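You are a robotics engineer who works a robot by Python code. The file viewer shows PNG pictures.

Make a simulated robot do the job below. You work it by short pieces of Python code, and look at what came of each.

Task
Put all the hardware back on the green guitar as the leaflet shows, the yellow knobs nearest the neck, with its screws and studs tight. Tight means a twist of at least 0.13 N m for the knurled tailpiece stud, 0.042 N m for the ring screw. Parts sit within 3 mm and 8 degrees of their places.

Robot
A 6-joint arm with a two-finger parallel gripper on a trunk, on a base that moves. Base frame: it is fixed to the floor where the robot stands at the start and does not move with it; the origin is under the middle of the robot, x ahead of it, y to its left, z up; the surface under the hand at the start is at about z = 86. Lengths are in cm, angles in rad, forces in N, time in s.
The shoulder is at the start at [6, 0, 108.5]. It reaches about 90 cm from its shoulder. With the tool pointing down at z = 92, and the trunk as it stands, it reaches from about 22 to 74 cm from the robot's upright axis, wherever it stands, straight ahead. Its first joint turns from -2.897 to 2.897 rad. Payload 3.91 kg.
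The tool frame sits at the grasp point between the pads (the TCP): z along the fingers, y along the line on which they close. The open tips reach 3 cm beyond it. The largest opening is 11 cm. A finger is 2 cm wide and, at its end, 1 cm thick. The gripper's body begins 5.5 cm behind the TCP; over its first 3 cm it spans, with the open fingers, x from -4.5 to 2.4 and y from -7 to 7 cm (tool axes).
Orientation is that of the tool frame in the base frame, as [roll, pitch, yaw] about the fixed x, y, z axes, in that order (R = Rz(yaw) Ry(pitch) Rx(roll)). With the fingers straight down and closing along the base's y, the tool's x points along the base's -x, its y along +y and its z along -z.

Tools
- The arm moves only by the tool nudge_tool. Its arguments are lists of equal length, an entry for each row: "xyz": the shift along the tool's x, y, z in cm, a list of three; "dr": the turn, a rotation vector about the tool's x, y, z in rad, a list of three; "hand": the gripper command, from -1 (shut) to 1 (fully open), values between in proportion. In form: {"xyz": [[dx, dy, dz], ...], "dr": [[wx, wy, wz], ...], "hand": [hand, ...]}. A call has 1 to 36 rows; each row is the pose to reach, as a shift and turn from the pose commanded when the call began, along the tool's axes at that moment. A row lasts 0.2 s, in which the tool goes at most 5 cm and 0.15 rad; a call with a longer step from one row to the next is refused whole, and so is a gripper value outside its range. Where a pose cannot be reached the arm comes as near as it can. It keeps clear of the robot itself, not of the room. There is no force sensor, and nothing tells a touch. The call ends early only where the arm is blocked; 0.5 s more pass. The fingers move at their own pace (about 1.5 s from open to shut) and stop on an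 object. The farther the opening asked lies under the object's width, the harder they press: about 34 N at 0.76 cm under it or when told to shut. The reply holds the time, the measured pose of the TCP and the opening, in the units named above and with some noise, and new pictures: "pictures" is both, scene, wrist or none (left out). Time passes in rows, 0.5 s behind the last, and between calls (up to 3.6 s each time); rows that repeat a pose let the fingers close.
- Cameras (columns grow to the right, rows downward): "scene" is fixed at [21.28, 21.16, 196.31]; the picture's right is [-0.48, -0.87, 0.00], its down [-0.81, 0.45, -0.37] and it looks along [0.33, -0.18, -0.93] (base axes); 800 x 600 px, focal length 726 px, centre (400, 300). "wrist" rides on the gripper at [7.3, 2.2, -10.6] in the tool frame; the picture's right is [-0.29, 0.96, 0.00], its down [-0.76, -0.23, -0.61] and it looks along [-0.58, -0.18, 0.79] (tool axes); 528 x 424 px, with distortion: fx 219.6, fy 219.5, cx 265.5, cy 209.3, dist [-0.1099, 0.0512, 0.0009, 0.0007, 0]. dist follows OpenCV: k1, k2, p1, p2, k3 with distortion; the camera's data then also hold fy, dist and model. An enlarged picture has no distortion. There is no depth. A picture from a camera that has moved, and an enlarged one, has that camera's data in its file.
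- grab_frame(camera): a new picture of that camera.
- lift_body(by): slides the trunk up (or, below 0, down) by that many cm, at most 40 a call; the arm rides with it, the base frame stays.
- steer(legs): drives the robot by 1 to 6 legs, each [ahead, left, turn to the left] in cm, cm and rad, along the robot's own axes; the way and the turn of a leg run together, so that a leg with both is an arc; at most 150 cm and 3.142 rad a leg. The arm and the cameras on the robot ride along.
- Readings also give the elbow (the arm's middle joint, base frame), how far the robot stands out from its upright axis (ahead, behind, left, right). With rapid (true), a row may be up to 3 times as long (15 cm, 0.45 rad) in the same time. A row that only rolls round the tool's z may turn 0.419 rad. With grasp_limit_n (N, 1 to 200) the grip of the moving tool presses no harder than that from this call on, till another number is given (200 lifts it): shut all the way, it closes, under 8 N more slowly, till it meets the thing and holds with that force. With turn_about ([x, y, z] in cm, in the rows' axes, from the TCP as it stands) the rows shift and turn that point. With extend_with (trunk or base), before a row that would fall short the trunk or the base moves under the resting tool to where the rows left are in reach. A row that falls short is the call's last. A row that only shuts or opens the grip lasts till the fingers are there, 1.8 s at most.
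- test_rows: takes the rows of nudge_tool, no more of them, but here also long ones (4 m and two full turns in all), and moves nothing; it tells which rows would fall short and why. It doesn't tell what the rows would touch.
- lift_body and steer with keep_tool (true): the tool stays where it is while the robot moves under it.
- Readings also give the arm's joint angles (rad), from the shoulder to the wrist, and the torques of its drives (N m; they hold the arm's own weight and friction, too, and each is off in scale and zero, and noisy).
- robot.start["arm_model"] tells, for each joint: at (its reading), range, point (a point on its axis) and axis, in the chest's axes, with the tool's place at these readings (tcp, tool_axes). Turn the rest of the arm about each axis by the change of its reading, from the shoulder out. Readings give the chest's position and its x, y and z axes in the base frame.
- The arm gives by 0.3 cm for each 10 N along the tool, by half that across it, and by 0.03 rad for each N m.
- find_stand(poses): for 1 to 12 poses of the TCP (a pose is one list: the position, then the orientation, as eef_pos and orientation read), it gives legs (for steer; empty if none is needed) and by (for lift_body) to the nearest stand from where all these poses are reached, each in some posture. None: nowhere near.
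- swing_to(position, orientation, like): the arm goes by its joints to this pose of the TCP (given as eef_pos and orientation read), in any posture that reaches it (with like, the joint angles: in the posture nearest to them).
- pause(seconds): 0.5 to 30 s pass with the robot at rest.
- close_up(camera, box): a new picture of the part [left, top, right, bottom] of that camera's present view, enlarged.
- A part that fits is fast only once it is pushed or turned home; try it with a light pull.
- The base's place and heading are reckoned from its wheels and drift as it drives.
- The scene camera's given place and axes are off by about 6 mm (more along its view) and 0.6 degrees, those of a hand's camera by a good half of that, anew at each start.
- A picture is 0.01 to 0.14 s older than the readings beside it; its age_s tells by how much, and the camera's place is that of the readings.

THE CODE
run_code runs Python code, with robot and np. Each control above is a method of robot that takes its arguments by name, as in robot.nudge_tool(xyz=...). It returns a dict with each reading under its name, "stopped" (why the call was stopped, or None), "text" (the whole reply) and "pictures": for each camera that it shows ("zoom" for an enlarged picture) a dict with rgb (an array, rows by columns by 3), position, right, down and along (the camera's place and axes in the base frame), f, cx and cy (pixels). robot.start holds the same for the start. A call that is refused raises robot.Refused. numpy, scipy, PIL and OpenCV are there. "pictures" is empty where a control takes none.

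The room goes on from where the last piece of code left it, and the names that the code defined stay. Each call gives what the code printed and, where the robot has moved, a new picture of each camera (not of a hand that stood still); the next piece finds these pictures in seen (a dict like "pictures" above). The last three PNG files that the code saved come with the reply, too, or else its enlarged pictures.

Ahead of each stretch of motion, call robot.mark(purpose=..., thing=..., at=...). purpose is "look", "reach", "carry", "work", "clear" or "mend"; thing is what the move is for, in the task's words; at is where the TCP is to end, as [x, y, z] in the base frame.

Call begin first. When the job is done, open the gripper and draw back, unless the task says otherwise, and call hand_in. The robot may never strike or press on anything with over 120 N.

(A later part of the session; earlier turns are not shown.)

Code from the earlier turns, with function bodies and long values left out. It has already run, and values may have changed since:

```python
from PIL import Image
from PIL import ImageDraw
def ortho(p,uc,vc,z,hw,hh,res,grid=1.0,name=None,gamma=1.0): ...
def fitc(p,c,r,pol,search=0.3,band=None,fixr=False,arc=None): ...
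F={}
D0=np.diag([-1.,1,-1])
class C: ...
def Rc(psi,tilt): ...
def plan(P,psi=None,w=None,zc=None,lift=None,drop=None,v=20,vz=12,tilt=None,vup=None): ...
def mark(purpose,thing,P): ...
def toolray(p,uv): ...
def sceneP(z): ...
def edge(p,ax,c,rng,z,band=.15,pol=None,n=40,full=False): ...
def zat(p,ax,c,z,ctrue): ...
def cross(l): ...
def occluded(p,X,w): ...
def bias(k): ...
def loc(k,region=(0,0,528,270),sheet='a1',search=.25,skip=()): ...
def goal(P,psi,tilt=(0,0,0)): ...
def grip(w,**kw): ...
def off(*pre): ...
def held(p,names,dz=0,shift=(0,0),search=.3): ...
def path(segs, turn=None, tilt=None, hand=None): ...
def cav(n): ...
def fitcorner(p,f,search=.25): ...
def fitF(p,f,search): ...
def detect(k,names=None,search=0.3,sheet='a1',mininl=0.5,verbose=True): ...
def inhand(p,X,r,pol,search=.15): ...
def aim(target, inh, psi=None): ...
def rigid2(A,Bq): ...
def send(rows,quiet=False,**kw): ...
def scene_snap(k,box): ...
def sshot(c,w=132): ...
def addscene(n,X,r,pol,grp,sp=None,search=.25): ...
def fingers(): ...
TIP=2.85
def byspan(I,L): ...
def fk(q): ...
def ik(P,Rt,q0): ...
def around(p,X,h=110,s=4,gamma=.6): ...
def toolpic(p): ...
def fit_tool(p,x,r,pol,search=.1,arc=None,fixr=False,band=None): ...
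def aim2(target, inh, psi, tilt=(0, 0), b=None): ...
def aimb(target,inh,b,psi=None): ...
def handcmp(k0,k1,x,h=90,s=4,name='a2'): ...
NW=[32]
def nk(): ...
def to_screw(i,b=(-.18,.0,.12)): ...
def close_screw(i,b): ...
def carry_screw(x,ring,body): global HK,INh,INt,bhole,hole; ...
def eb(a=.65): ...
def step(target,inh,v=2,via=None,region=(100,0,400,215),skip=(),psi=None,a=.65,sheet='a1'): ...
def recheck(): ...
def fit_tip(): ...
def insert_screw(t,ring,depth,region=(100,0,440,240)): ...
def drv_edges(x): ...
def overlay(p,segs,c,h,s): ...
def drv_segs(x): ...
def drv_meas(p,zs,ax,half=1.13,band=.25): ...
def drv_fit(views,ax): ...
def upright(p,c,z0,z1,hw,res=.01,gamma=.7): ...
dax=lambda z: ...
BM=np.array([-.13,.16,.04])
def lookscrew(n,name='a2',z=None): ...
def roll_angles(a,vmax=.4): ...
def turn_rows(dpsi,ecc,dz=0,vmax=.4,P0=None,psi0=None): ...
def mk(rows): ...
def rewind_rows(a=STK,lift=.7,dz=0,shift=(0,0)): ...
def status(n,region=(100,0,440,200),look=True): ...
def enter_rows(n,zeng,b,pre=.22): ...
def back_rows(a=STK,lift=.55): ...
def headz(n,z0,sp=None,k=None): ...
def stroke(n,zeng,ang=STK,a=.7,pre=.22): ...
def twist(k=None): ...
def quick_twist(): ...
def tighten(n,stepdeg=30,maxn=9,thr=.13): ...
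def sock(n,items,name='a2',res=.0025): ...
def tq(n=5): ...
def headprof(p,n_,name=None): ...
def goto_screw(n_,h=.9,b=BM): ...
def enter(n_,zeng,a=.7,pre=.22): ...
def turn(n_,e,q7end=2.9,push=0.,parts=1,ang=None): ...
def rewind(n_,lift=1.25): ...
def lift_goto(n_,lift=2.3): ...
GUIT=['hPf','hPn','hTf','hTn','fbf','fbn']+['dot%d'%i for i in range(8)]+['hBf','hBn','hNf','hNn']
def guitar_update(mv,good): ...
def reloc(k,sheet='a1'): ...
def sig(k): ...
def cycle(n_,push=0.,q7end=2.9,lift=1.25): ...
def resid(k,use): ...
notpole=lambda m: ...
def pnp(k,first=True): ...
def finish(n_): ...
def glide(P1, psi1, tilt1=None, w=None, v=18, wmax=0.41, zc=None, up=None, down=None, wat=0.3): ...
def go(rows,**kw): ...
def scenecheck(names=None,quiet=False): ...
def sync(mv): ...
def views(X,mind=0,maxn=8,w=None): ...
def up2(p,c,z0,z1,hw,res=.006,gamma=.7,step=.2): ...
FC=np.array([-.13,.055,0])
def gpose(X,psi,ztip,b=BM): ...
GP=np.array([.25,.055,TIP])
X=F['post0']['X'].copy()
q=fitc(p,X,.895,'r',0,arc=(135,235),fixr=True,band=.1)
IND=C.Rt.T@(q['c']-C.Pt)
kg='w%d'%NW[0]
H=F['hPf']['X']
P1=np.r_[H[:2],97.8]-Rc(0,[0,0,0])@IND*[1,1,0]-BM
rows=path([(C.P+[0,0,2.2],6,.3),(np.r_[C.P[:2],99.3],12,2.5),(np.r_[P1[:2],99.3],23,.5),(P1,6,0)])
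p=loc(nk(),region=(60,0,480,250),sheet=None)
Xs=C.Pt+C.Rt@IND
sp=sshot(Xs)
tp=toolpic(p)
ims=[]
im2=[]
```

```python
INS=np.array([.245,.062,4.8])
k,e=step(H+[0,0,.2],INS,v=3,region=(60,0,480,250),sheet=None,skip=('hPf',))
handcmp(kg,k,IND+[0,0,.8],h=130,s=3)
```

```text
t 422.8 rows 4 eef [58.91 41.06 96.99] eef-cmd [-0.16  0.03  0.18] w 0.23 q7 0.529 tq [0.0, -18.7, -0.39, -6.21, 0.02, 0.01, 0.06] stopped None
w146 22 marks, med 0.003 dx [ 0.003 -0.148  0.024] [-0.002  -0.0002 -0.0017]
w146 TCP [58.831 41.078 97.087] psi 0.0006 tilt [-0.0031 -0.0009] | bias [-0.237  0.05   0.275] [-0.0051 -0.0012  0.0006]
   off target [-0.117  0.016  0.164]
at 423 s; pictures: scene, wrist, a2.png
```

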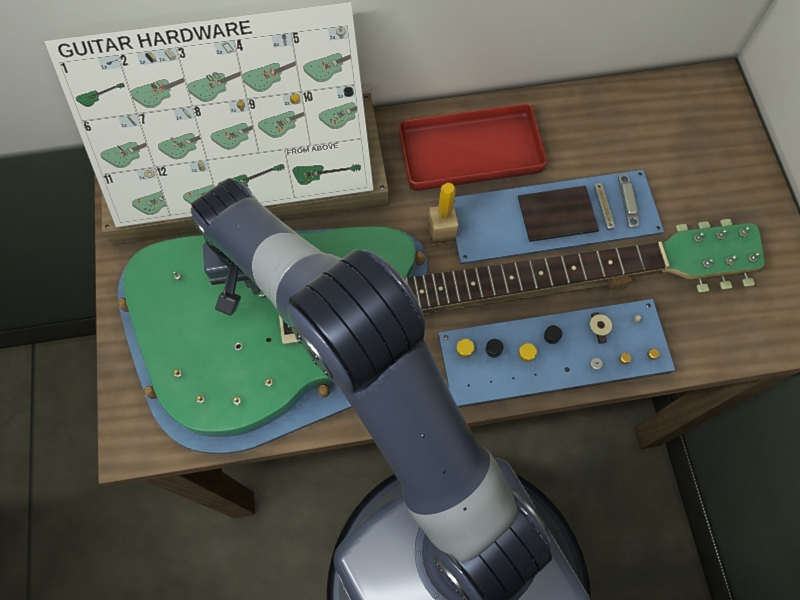

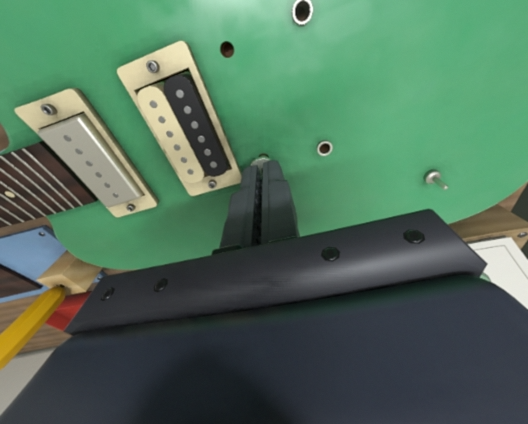

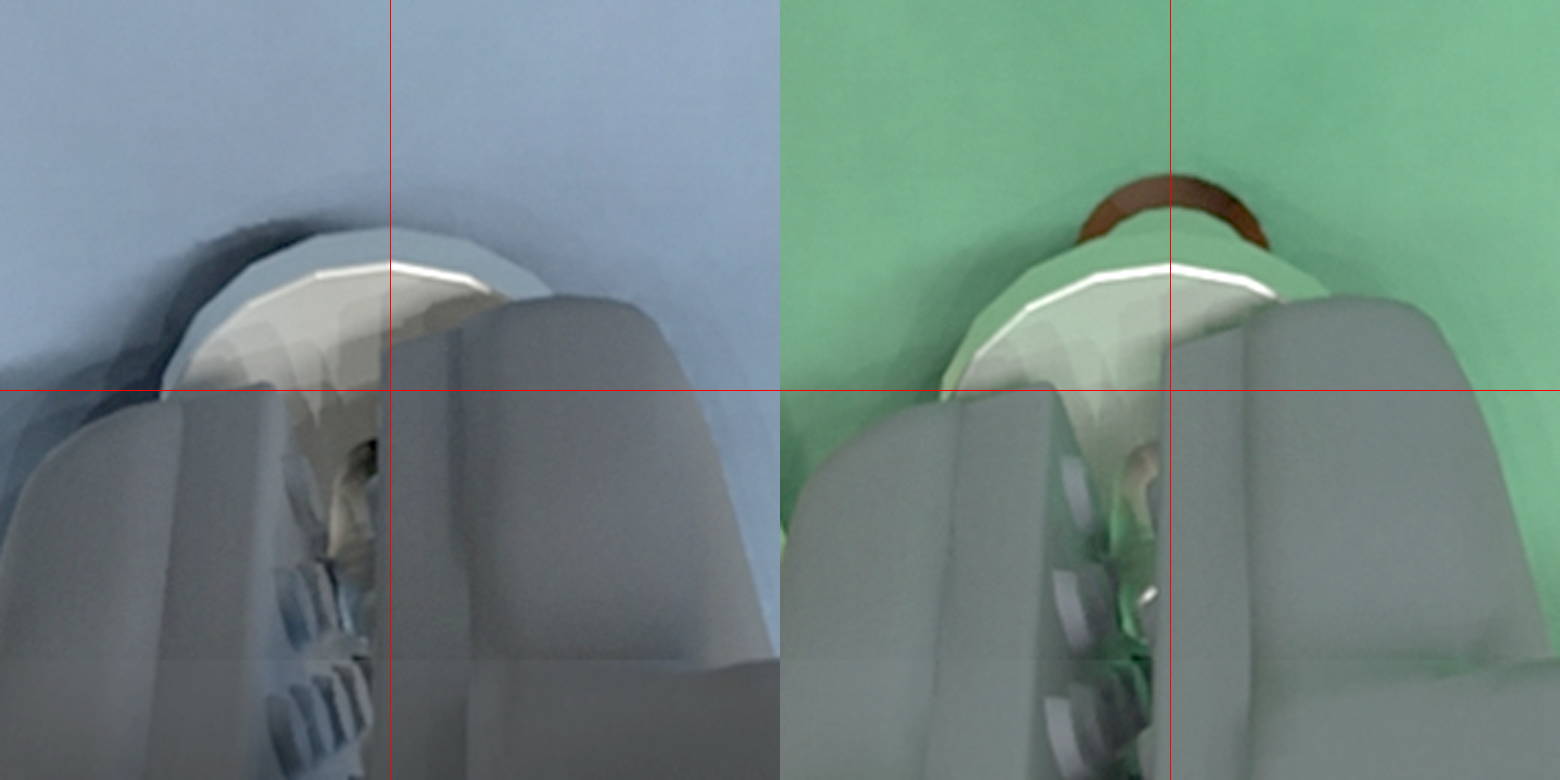

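```python
k,e=step(H+[0,0,-.5],INS,v=2,via=H+[0,0,.15],region=(60,0,480,250),sheet=None,skip=('hPf',),a=.75)
handcmp(kg,k,IND+[0,0,.8],h=130,s=3)
```

```text
t 424.1 rows 5 eef [58.91 40.92 96.17] eef-cmd [-0.25 -0.06  0.16] w 0.23 q7 0.527 tq [0.09, -18.98, -0.51, -5.68, -0.02, -0.02, 0.05] stopped None
w147 21 marks, med 0.004 dx [-0.002 -0.056 -0.011] [-0.0009  0.0003 -0.0016]
w147 TCP [58.929 41.012 96.196] psi 0.0007 tilt [-0.0033 -0.0013] | bias [-0.229  0.028  0.189] [-0.0053 -0.0017  0.0007]
   off target [-0.016 -0.05  -0.027]
at 424 s; pictures: scene, wrist, a2.png
```

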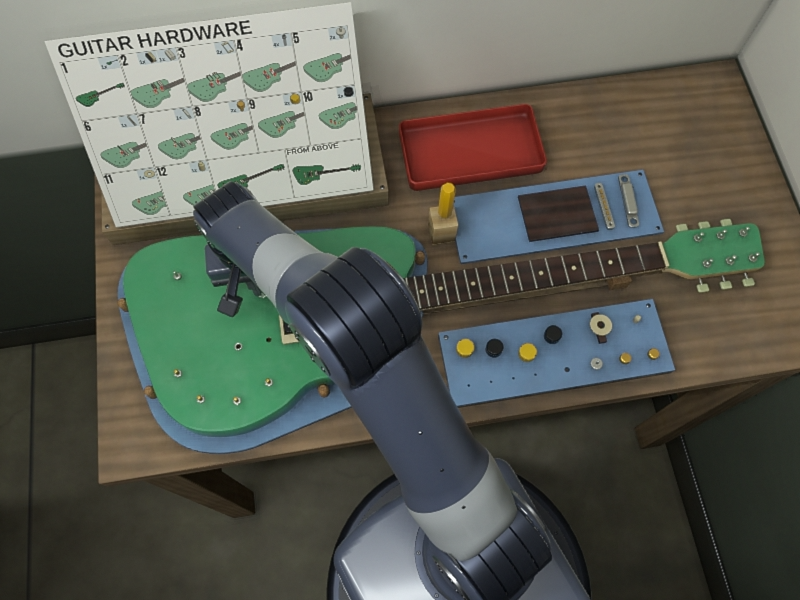

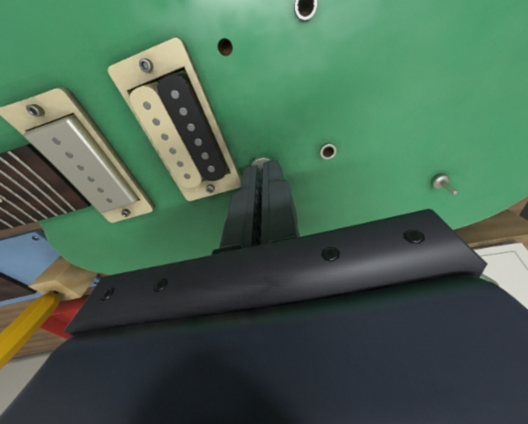

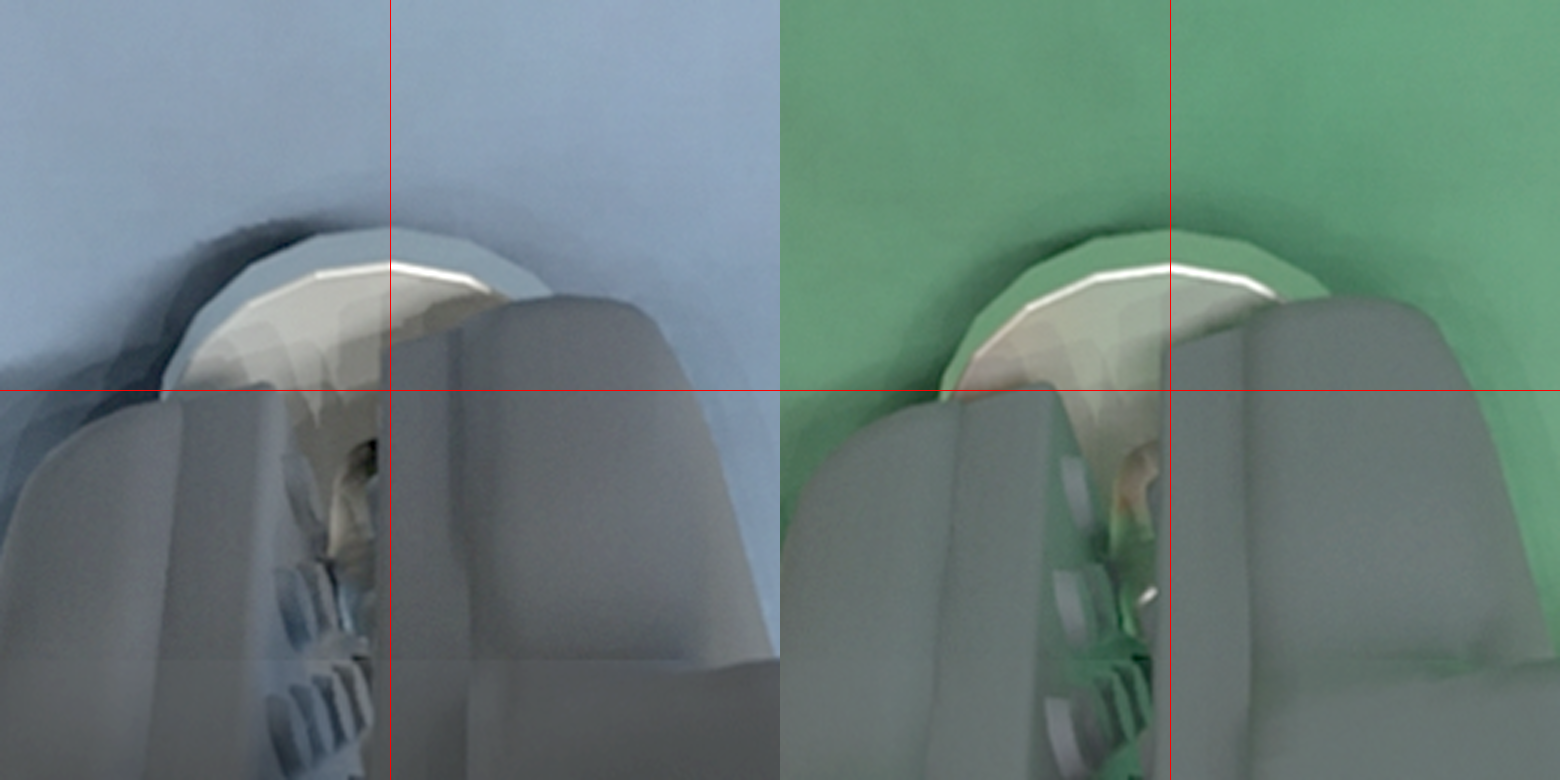

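```python
g=aim(H+[0,0,.3-.3],IND)
mark('work','bridge post',g['P'])
r=send(plan(**g,v=2.5))
k=nk();p=loc(k,region=(60,0,480,250),sheet=None,skip=('hPf',))
print('disc top',(C.Pt+C.Rt@IND-H).round(3))
handcmp(kg,k,IND+[0,0,.8],h=130,s=3)
```

```text
t 425.3 rows 5 eef [58.98 40.98 95.48] eef-cmd [-0.19 -0.03  0.78] w 0.23 q7 0.527 tq [-0.09, -10.57, -0.44, -3.4, 0.1, -0.86, 0.05] stopped None
w148 19 marks, med 0.005 dx [-0.01  -0.079 -0.061] [-0.0012  0.0009 -0.0011]
w148 TCP [58.958 41.004 95.517] psi 0.0010 tilt [-0.0022 -0.0018] | bias [-0.213 -0.009  0.814] [-0.0042 -0.0021  0.001 ]
disc top [ 0.017 -0.034  0.625]
at 425 s; pictures: scene, wrist, a2.png
```

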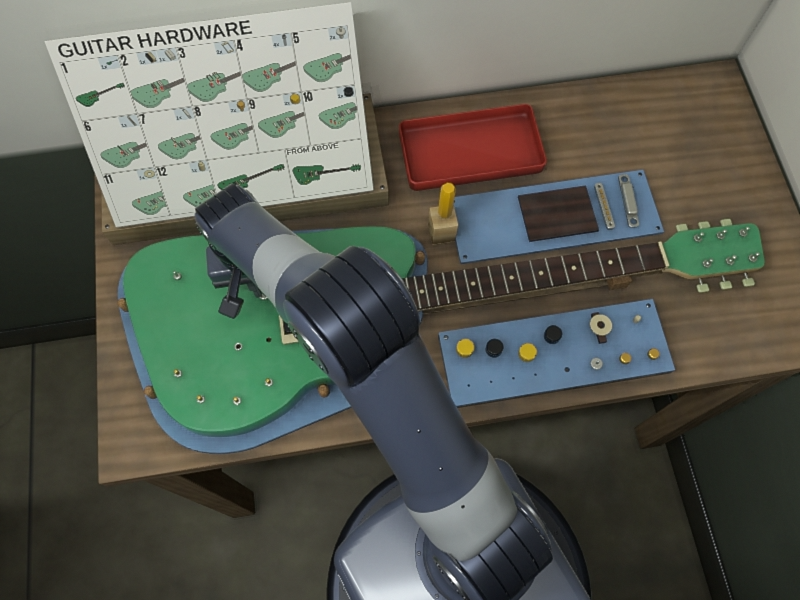

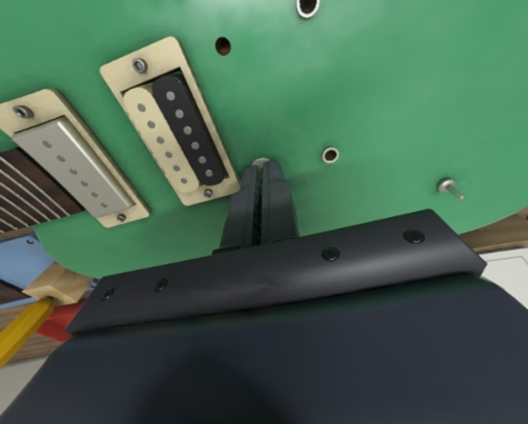

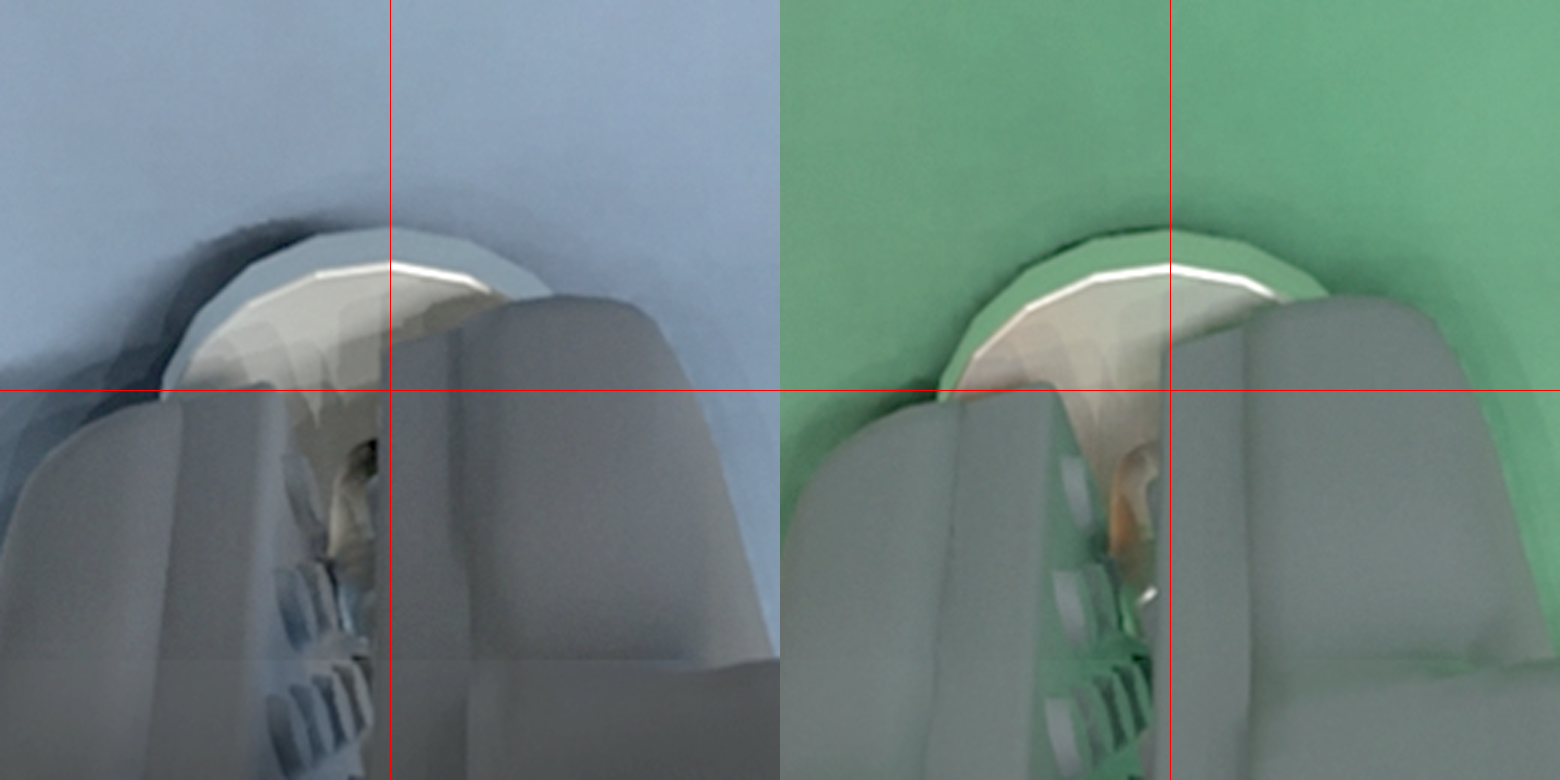

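```python
X0=F['post0']['X'].copy();X0[2]=88.284
sp=sshot(X0);q=fitc(sp,X0,.42,'d',.2);print(q)
ims=[]
for z in(87.5,87.3,87.1,86.9):
    im=Image.fromarray(ortho(sp,q['c'][0],q['c'][1],z,.7,.7,.0035,grid=0,gamma=.5));d=ImageDraw.Draw(im);r_=q['r'];d.ellipse([200-r_/.0035,200-r_/.0035,200+r_/.0035,200+r_/.0035],outline=(255,0,0));d.text((2,2),str(z));ims.append(np.array(im))
im2=[]
H2=F['hPn']['X']
for z in(90.45,90.55,90.65,90.75):
    im=Image.fromarray(ortho(p,H2[0],H2[1],z,.7,.7,.0035,grid=0,gamma=.5));d=ImageDraw.Draw(im);r_=.42;d.ellipse([200-r_/.0035,200-r_/.0035,200+r_/.0035,200+r_/.0035],outline=(255,0,0));d.text((2,2),str(z));im2.append(np.array(im))
Image.fromarray(np.vstack([np.hstack(ims),np.hstack(im2)])).save('a1.png')
a=robot.close_up(camera='scene',box=[318,18,362,51])['pictures']['zoom']['rgb']
b=robot.close_up(camera='scene',box=[214,152,294,212])['pictures']['zoom']['rgb']
Image.fromarray(np.hstack([a,b])).save('a2.png')
```

```text
{'c': array([40.40972082, -3.4033211 , 88.284     ]), 'r': np.float64(0.4221375873502105), 'inl': 1.0, 'con': 46.27114238382926}
at 425 s; pictures: a1.png, a2.png
```

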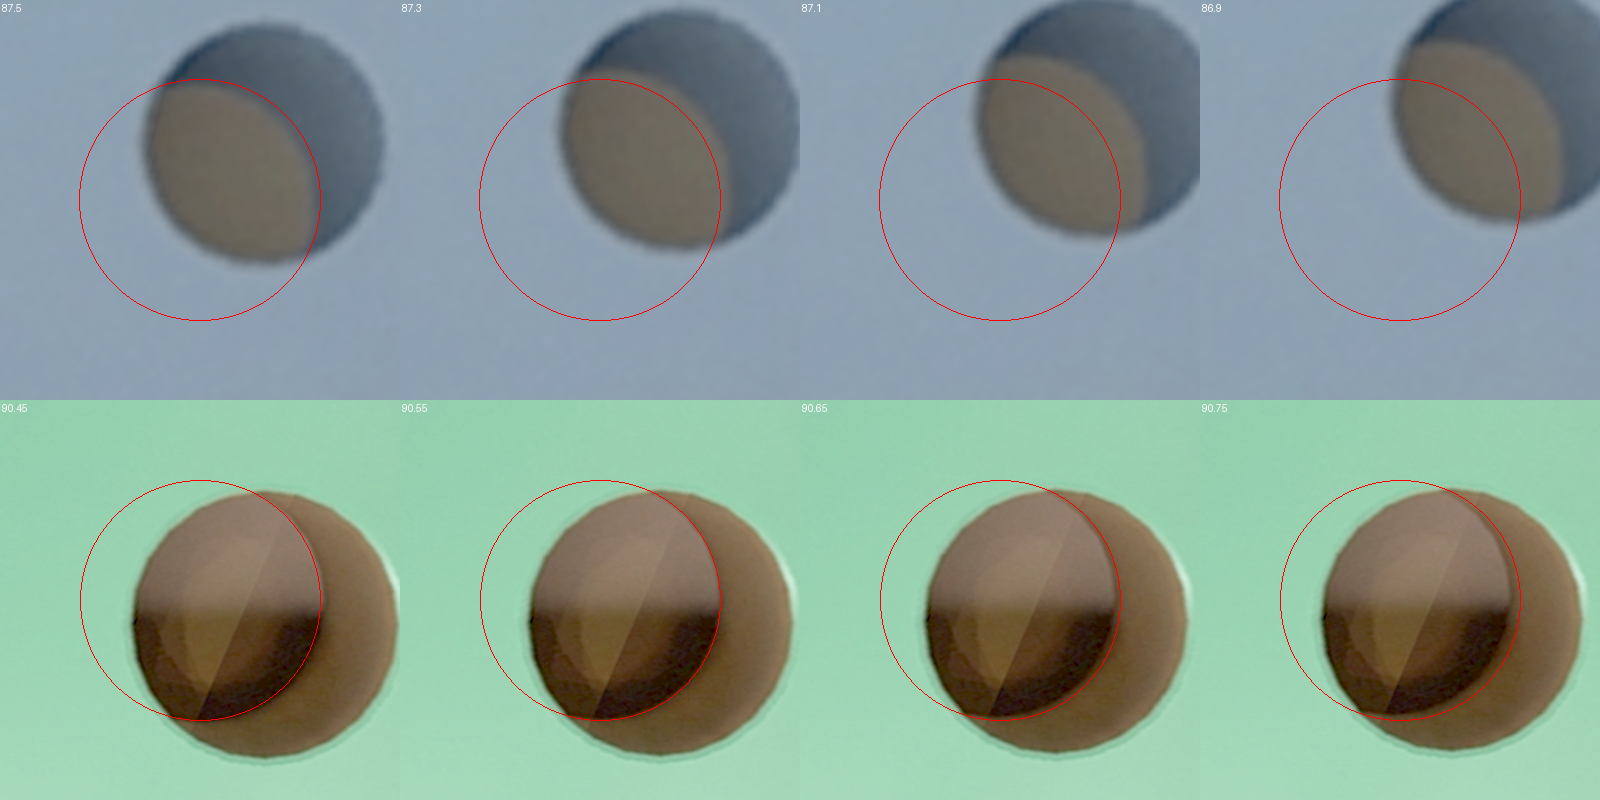

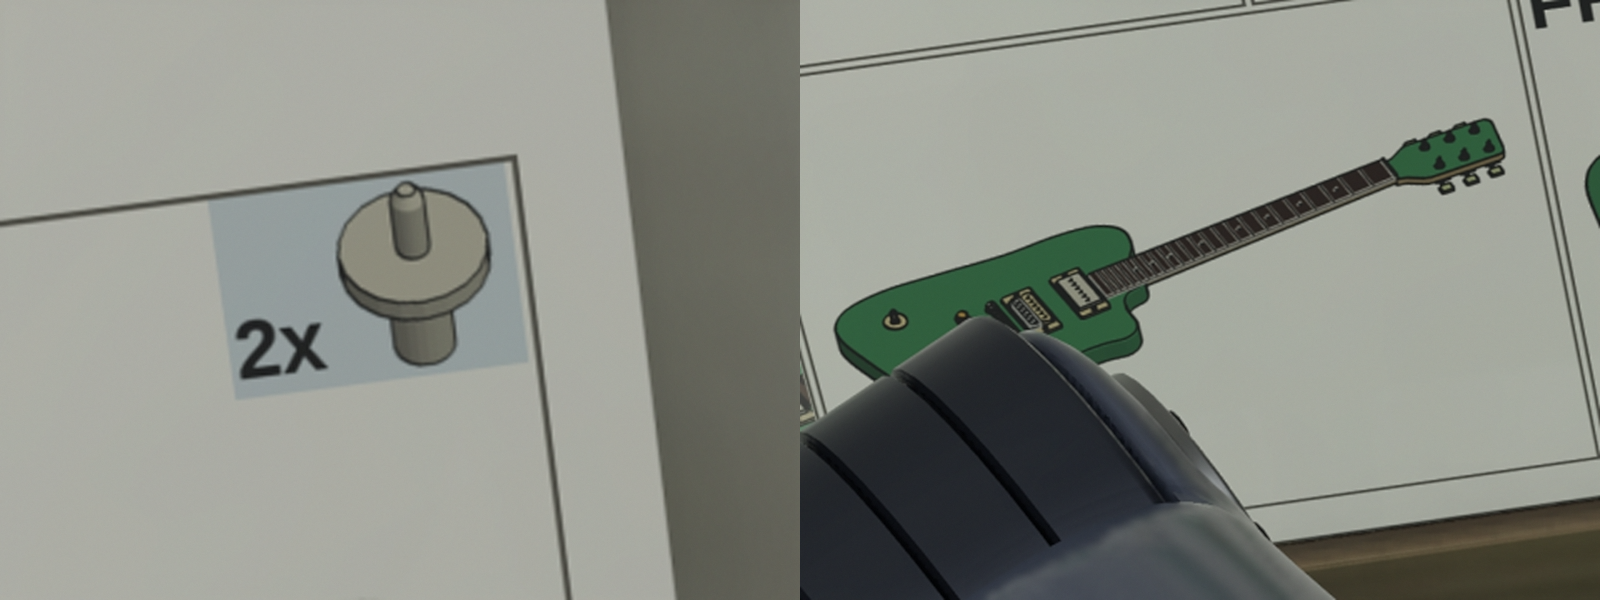

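```python
r=send(plan(C.P+[0,.03,-.45],v=2))
k=nk();p=loc(k,region=(60,0,480,250),sheet=None,skip=('hPf',))
print('disc top',(C.Pt+C.Rt@IND-H).round(3))
handcmp('w148',k,IND+[0,0,.8],h=130,s=3)
```

```text
t 426.2 rows 4 eef [59.04 41.03 95.3 ] eef-cmd [-0.13 -0.01  1.05] w 0.27 q7 0.527 tq [-1.38, -8.01, -0.34, -1.1, 0.5, -0.67, 0.04] stopped None
w149 19 marks, med 0.005 dx [-0.007  0.042  0.139] [-0.0013  0.0005  0.0003]
w149 TCP [58.962 41.001 95.462] psi 0.0010 tilt [-0.0009 -0.0043] | bias [-0.209 -0.041  1.209] [-0.003  -0.0047  0.001 ]
disc top [ 0.028 -0.032  0.569]
at 426 s; pictures: scene, wrist, a2.png
```

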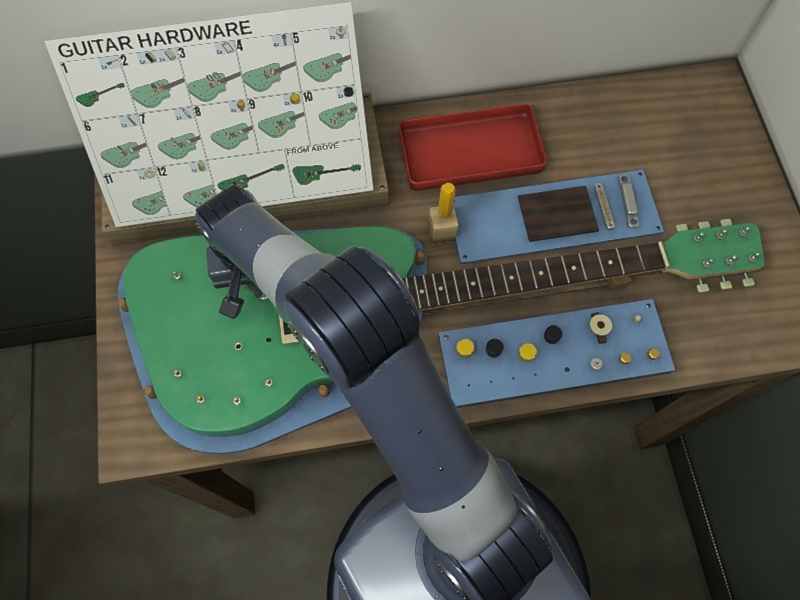

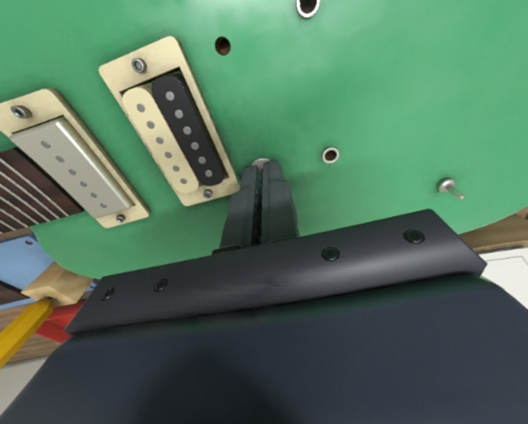

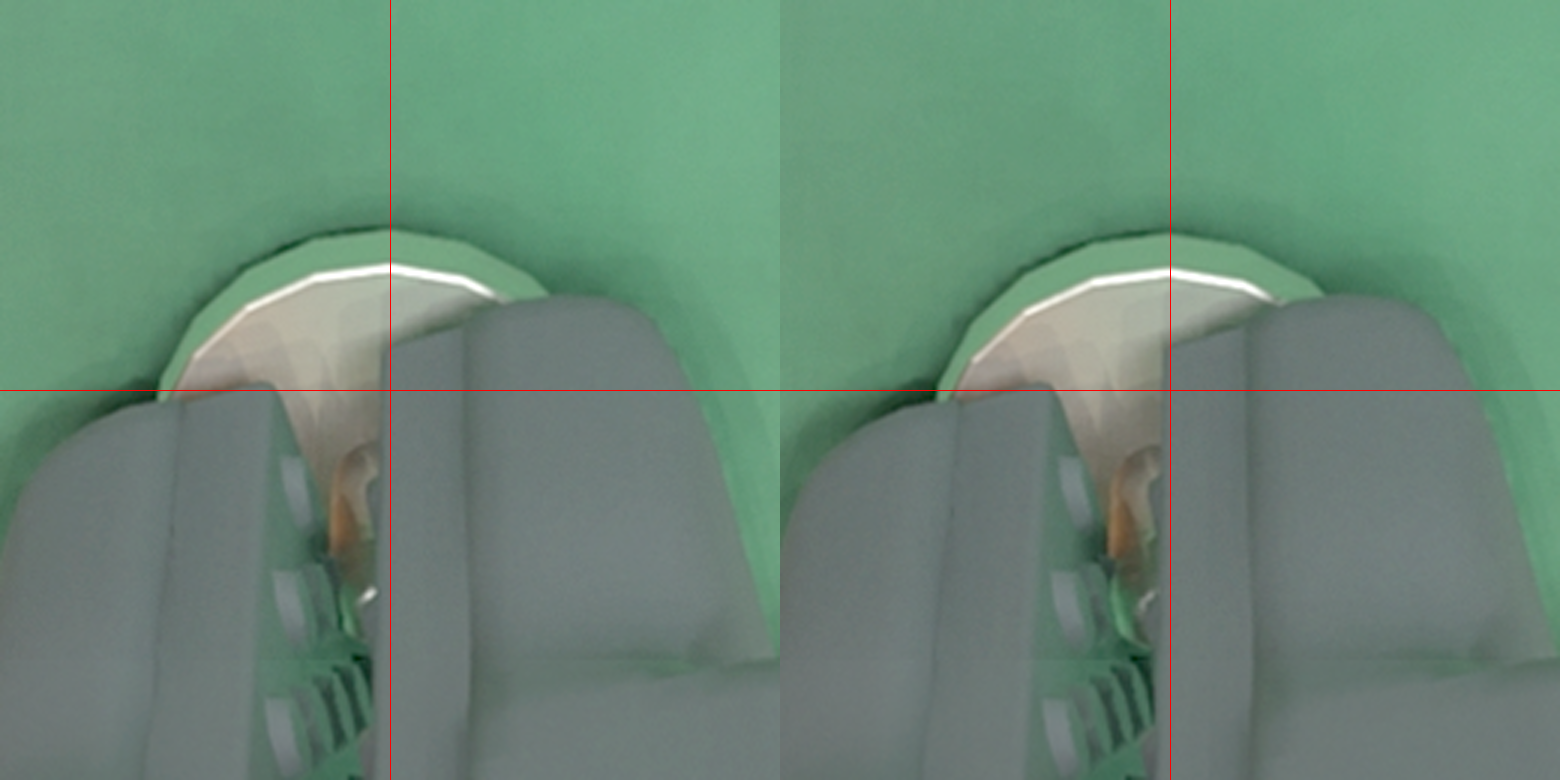

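```python
P1=C.P+[0,0,1.209-.17+.28]
r=send(plan(P1,v=2.5))
k=nk();p=loc(k,region=(60,0,480,250),sheet=None,skip=('hPf',))
print('disc top',(C.Pt+C.Rt@IND-H).round(3))
handcmp('w149',k,IND+[0,0,.8],h=130,s=3)
```

```text
t 427.4 rows 5 eef [59.13 41.04 95.64] eef-cmd [-0.04  0.    0.07] w 0.24 q7 0.527 tq [0.38, -19.5, -0.39, -5.49, 0.1, -0.06, -0.01] stopped None
w150 19 marks, med 0.005 dx [-0.008 -0.038 -0.221] [-0.002   0.0009 -0.0007]
w150 TCP [58.986 41.092 95.608] psi 0.0013 tilt [-0.0034 -0.0001] | bias [-0.185  0.05   0.036] [-0.0054 -0.0005  0.0013]
disc top [0.04  0.051 0.716]
at 427 s; pictures: scene, wrist, a2.png
```

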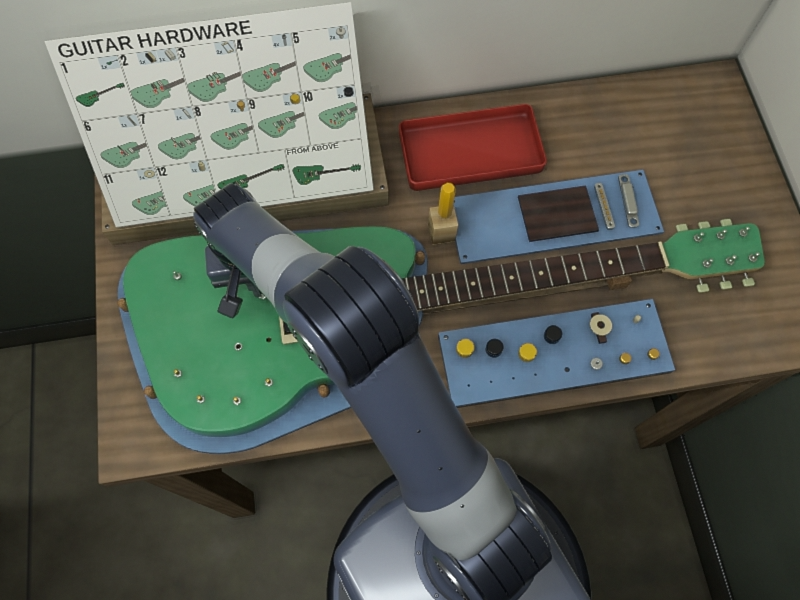

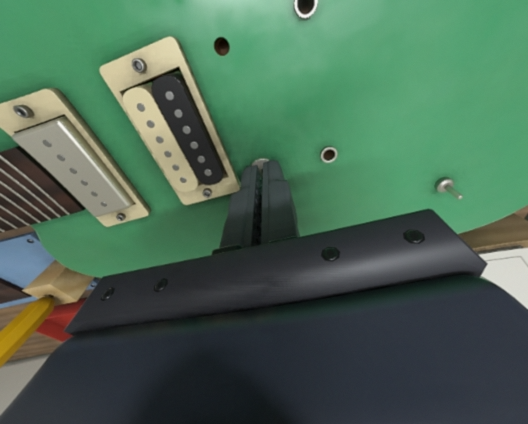

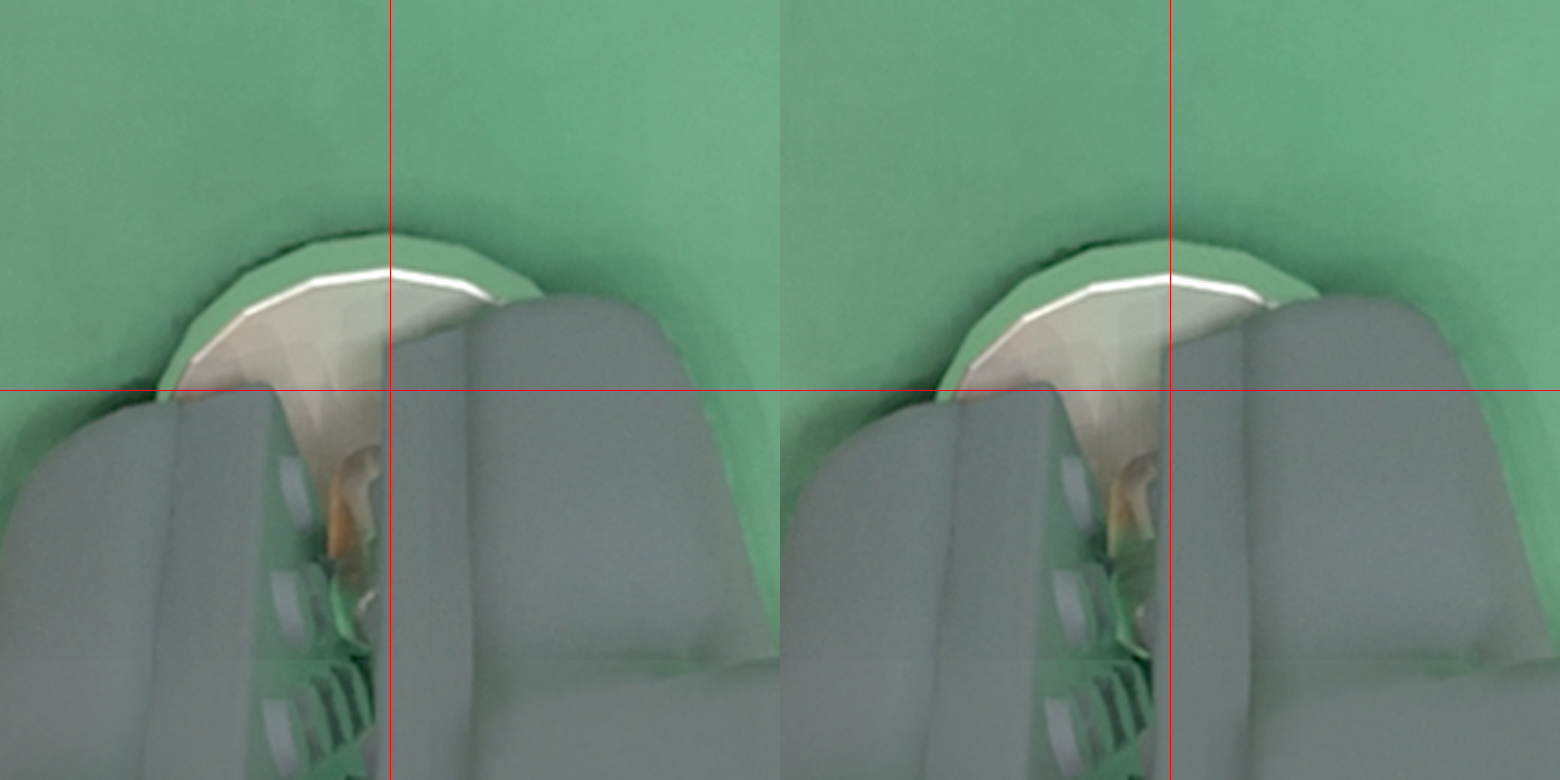

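```python
mark('carry','bridge post',C.P+[0,0,-.3])
rows=plan(C.P+[-.02,-.03,-.36],v=2)
rows+=[(rows[-1][0],C.psi,C.tilt.copy(),2.4)]
r=send(rows)
def gpose(X,psi,ztip,b=BM,gp=None):
    gp=FC if gp is None else gp
    return np.array([X[0],X[1],ztip+TIP])-Rc(psi,[0,0,0])@gp*[1,1,0]-np.array(b)
X=F['post1']['X'].copy()
Pg=gpose(X,0,89.3,b=(-.16,.17,.1),gp=GP)
mark('reach','bridge post',Pg)
rows=path([(np.r_[C.P[:2],97.6],8,.5),(np.r_[Pg[:2],97.],23,3),(Pg,8,0)])
r=go(rows)
F['hPf']['on']=False
F['ph0']=dict(X=np.array([40.405,-3.403,88.284]),r=.422,pol='d',grp='nmat',on=True)
p=loc(nk(),region=(60,0,480,250),skip=('post1',))
print((C.Pt+C.Rt@GP-X).round(3));print(fitc(p,X,.9,'r',.1));print(fitc(p,X+[0,0,1.0],.11,'l',.08))
Image.fromarray(sshot(H)['rgb']).save('a2.png')
```

```text
t 428.4 rows 4 eef [58.96 41.13 95.44] eef-cmd [-0.19  0.12  0.23] w 2.34 q7 0.527 tq [0.19, -19.51, -0.29, -5.52, -0.05, -0.02, 0.03] stopped None
t 433.4 rows 20 eef [40.79 -8.2  92.31] eef-cmd [-0.03 -0.08  0.26] w 2.34 q7 -0.784 tq [-0.31, -13.02, -0.55, -3.76, -0.03, -0.04, 0.04] stopped None
w151 6 marks, med 0.005 dx [-0.114 -0.026  0.011] [ 0.0003 -0.0002 -0.0014]
w151 TCP [40.68  -8.071 92.248] psi 0.0012 tilt [-0.     -0.0009] | bias [-0.14   0.049  0.198] [-0.0021 -0.0013  0.0012]
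[ 0.023 -0.122  0.191]
{'c': array([40.40560858, -7.89602593, 89.20608715]), 'r': np.float64(0.89401594571239), 'inl': 1.0, 'con': 17.87421910934715}
{'c': array([40.39931334, -7.89379664, 90.20608715]), 'r': np.float64(0.10944751520701251), 'inl': 0.7666666666666667, 'con': 9.424708059581626}
at 433 s; pictures: scene, wrist, a1.png, a2.png
```

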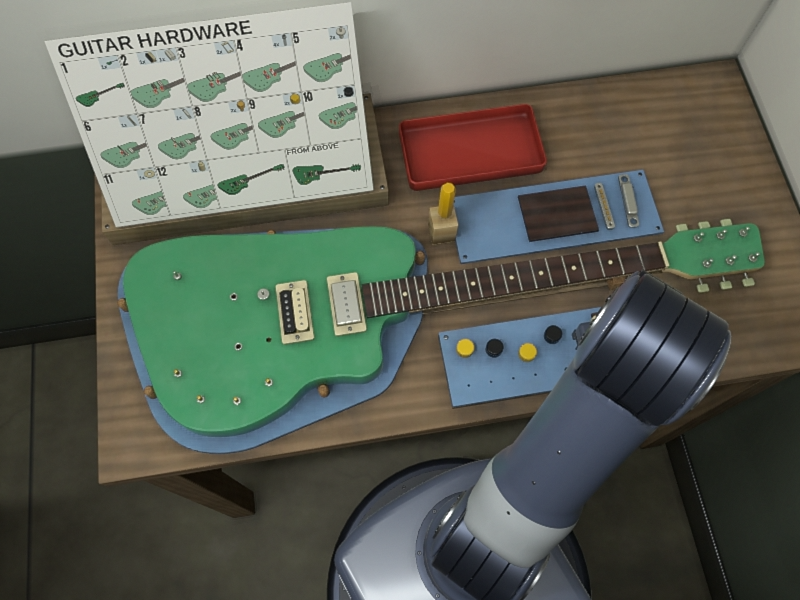

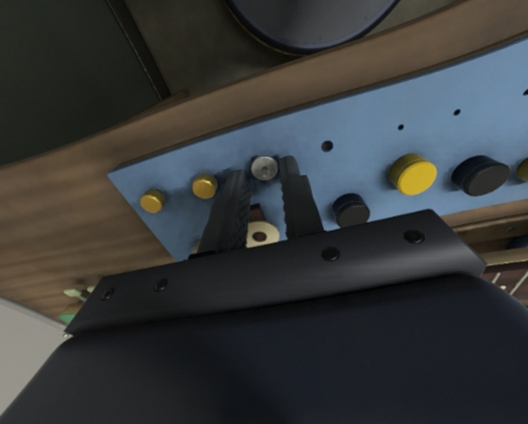

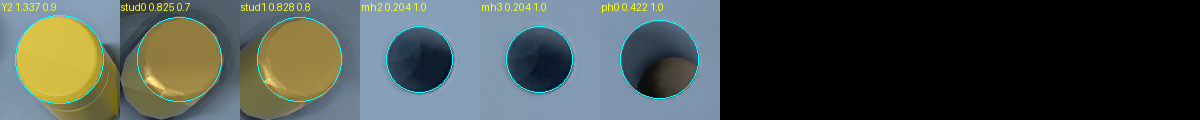

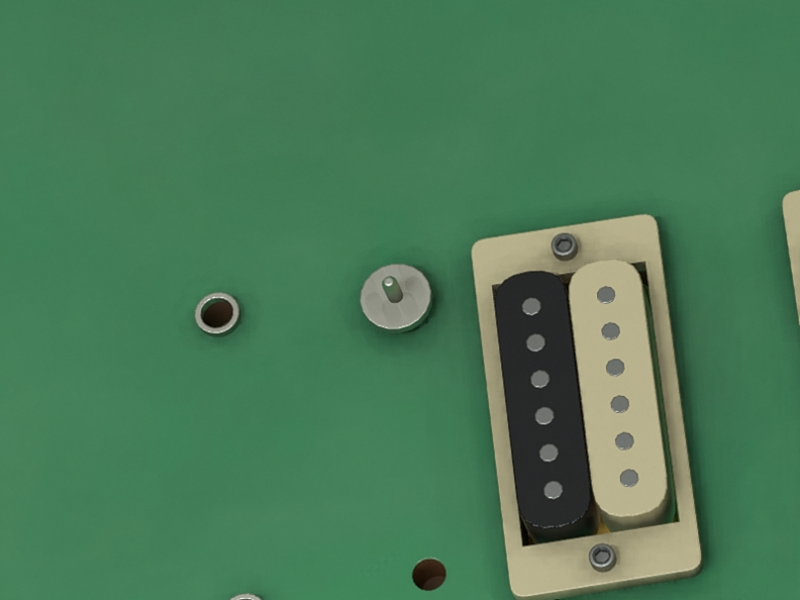

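```python
mv=scenecheck([m for m in GUIT if F[m]['on'] and 'sg' not in F[m]]+['yk0','yk5','nq0','nq5'])
def close_on(X,gp,dz,w1=2.0,w2=1.4,thing='',**kw):
    g=aim(X+[0,0,dz],gp);mark('reach',thing,g['P'])
    rows=[(C.P+(g['P']-C.P)*f,C.psi,C.tilt.copy(),w) for f,w in((.6,w1),(1,w2))]+[(g['P'],C.psi,C.tilt.copy(),0)]
    return send(rows,**kw)
r=close_on(X,GP,.07,thing='bridge post')
F['post1']['on']=False
kg=nk();p=loc(kg,region=(60,0,480,250),sheet=None)
print((C.Pt+C.Rt@GP-X).round(3))
q=fitc(p,X,.895,'r',0,arc=(135,235),fixr=True,band=.1);print(q,(q['c']-X).round(3))
IND=C.Rt.T@(q['c']-C.Pt);print('disc top in hand',IND.round(3))
if .15<r['grip_width']<.4 and q['inl']>.6:
    H=F['hPn']['X']
    P1=np.r_[H[:2],97.3]-Rc(0,[0,0,0])@IND*[1,1,0]-np.array([-.15,.03,.15])
    rows=path([(C.P+[0,0,2.2],6,.3),(np.r_[C.P[:2],99.1],12,2.5),(np.r_[P1[:2],99.1],23,.5),(P1,6,0)])
    mark('carry','bridge post',P1)
    r=go(rows)
    k=nk();p=loc(k,region=(60,0,480,250),sheet=None,skip=('hPn',))
    print((C.Pt+C.Rt@IND-H).round(3))
    handcmp(kg,k,IND+[0,0,.8],h=130,s=3)
```

```text
hPn [51.33 41.08 91.92] moved [-0.001  0.   ] r 0.419 inl 1.00
hTf [59.09 45.7  92.22] moved [-0.002 -0.   ] r 0.554 inl 0.92
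hTn [50.91 45.67 92.22] moved [-0. -0.] r 0.549 inl 1.00
dot0 [55.11 19.56 92.63] moved [ 0.001 -0.002] r 0.301 inl 1.00
dot1 [55.12 16.93 92.63] moved [0.001 0.   ] r 0.300 inl 1.00
dot2 [55.13 13.96 92.63] moved [ 0.003 -0.001] r 0.300 inl 1.00
dot3 [55.15  8.83 92.63] moved [ 0.    -0.001] r 0.301 inl 1.00
dot4 [55.17  2.72 92.63] moved [0.004 0.   ] r 0.298 inl 1.00
dot5 [55.19 -1.98 92.63] moved [0.002 0.001] r 0.301 inl 1.00
dot6 [55.21 -7.25 92.63] moved [0.001 0.   ] r 0.300 inl 1.00
dot7 [ 55.23 -13.17  92.63] moved [0.    0.001] r 0.302 inl 1.00
yk0 [52.6  37.66 93.16] moved [-0.003 -0.002] r 0.229 inl 1.00
yk5 [57.59 37.68 93.16] moved [-0.001 -0.001] r 0.232 inl 1.00
nq0 [52.62 28.67 93.16] moved [0.002 0.002] r 0.238 inl 0.81
nq5 [57.61 28.71 93.16] moved [0.001 0.001] r 0.236 inl 0.78
t 434.6 rows 3 eef [40.71 -8.05 92.07] eef-cmd [-0.09 -0.05  0.14] w 0.27 q7 -0.782 tq [0.41, -12.72, -0.53, -4.19, 0.02, 0.08, -0.02] stopped None
w152 6 marks, med 0.004 dx [-0.05   0.124  0.028] [ 0.0009 -0.0006 -0.0003]
w152 TCP [40.664 -7.911 92.045] psi 0.0017 tilt [ 0.0004 -0.0012] | bias [-0.134  0.087  0.116] [-0.0016 -0.0016  0.0017]
[ 0.007  0.039 -0.011]
{'c': array([40.40752291, -7.84168042, 89.20608715]), 'r': 0.895, 'inl': 0.9222222222222223, 'con': 26.78532683091023} [-0.003  0.053  0.   ]
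disc top in hand [0.259 0.069 2.839]
t 439.9 rows 21 eef [51.63 41.11 97.32] eef-cmd [-0.11  0.13  0.17] w 0.27 q7 0.613 tq [0.47, -16.39, -0.34, -5.33, 0.04, -0.01, 0.01] stopped None
w153 11 marks, med 0.003 dx [-0.043 -0.048 -0.031] [-0.0004 -0.0003 -0.0005]
w153 TCP [51.558 41.132 97.331] psi 0.0017 tilt [-0.0021  0.0004] | bias [-0.18   0.153  0.181] [-0.0042 -0.      0.0017]
[-0.031  0.116  2.569]
at 440 s; pictures: scene, wrist, a2.png
```

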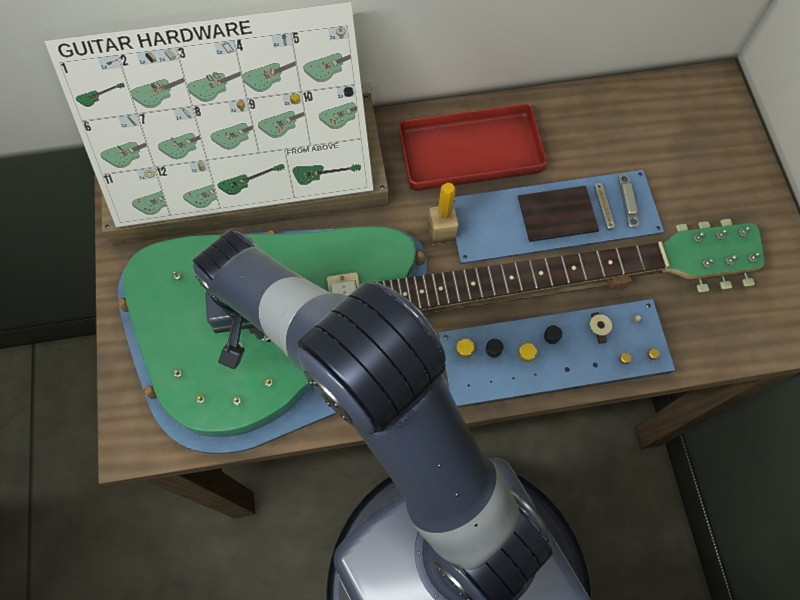

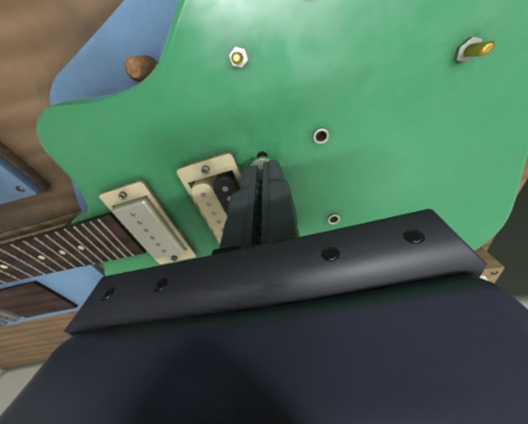

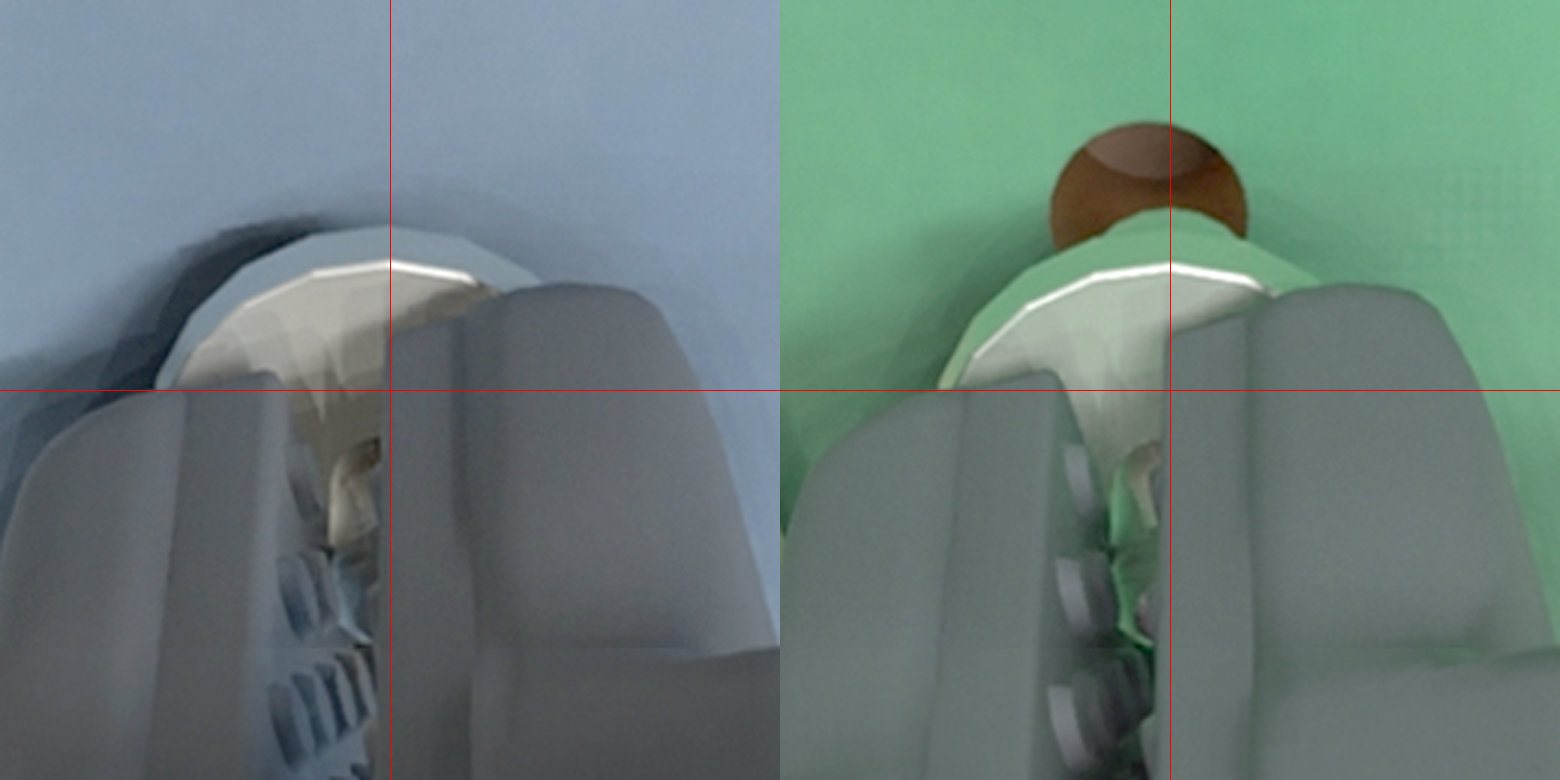

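```python
INS=np.array([IND[0]+.003,.06,IND[2]+1.8])
k,e=step(H+[0,0,.15],INS,v=3,region=(60,0,480,250),sheet=None,skip=('hPn',),a=.8)
if np.hypot(*e[:2])<.15:
    k,e=step(H+[0,0,-.6],INS,v=2,via=H+[0,0,.1],region=(60,0,480,250),sheet=None,skip=('hPn',),a=.8)
handcmp(kg,k,IND+[0,0,.8],h=130,s=3)
```

```text
t 440.8 rows 3 eef [51.71 40.98 96.76] eef-cmd [-0.05  0.11  0.2 ] w 0.27 q7 0.611 tq [-0.31, -15.62, -0.54, -5.67, -0.03, -0.05, 0.1] stopped None
   pickups off by [0.013 0.016 0.003 0.006]
w154 11 marks, med 0.004 dx [-0.056  0.022  0.048] [ 0.0002 -0.0007  0.0015]
w154 TCP [51.577 40.911 96.831] psi 0.0032 tilt [-0.0006 -0.0017] | bias [-0.186  0.037  0.273] [-0.0027 -0.0021  0.0032]
   off target [-0.007 -0.111  0.12 ]
t 442.0 rows 5 eef [51.56 40.95 95.86] eef-cmd [-0.2  -0.01  0.12] w 0.27 q7 0.611 tq [0.4, -16.24, -0.28, -5.45, 0.04, -0.03, 0.02] stopped None
w155 9 marks, med 0.003 dx [-0.089 -0.045  0.025] [-0.001  -0.0002  0.0002]
w155 TCP [51.543 40.984 95.964] psi 0.0026 tilt [-0.0008  0.0003] | bias [-0.216  0.024  0.228] [-0.0028 -0.      0.0026]
   off target [-0.05  -0.038  0.002]
at 442 s; pictures: scene, wrist, a2.png
```

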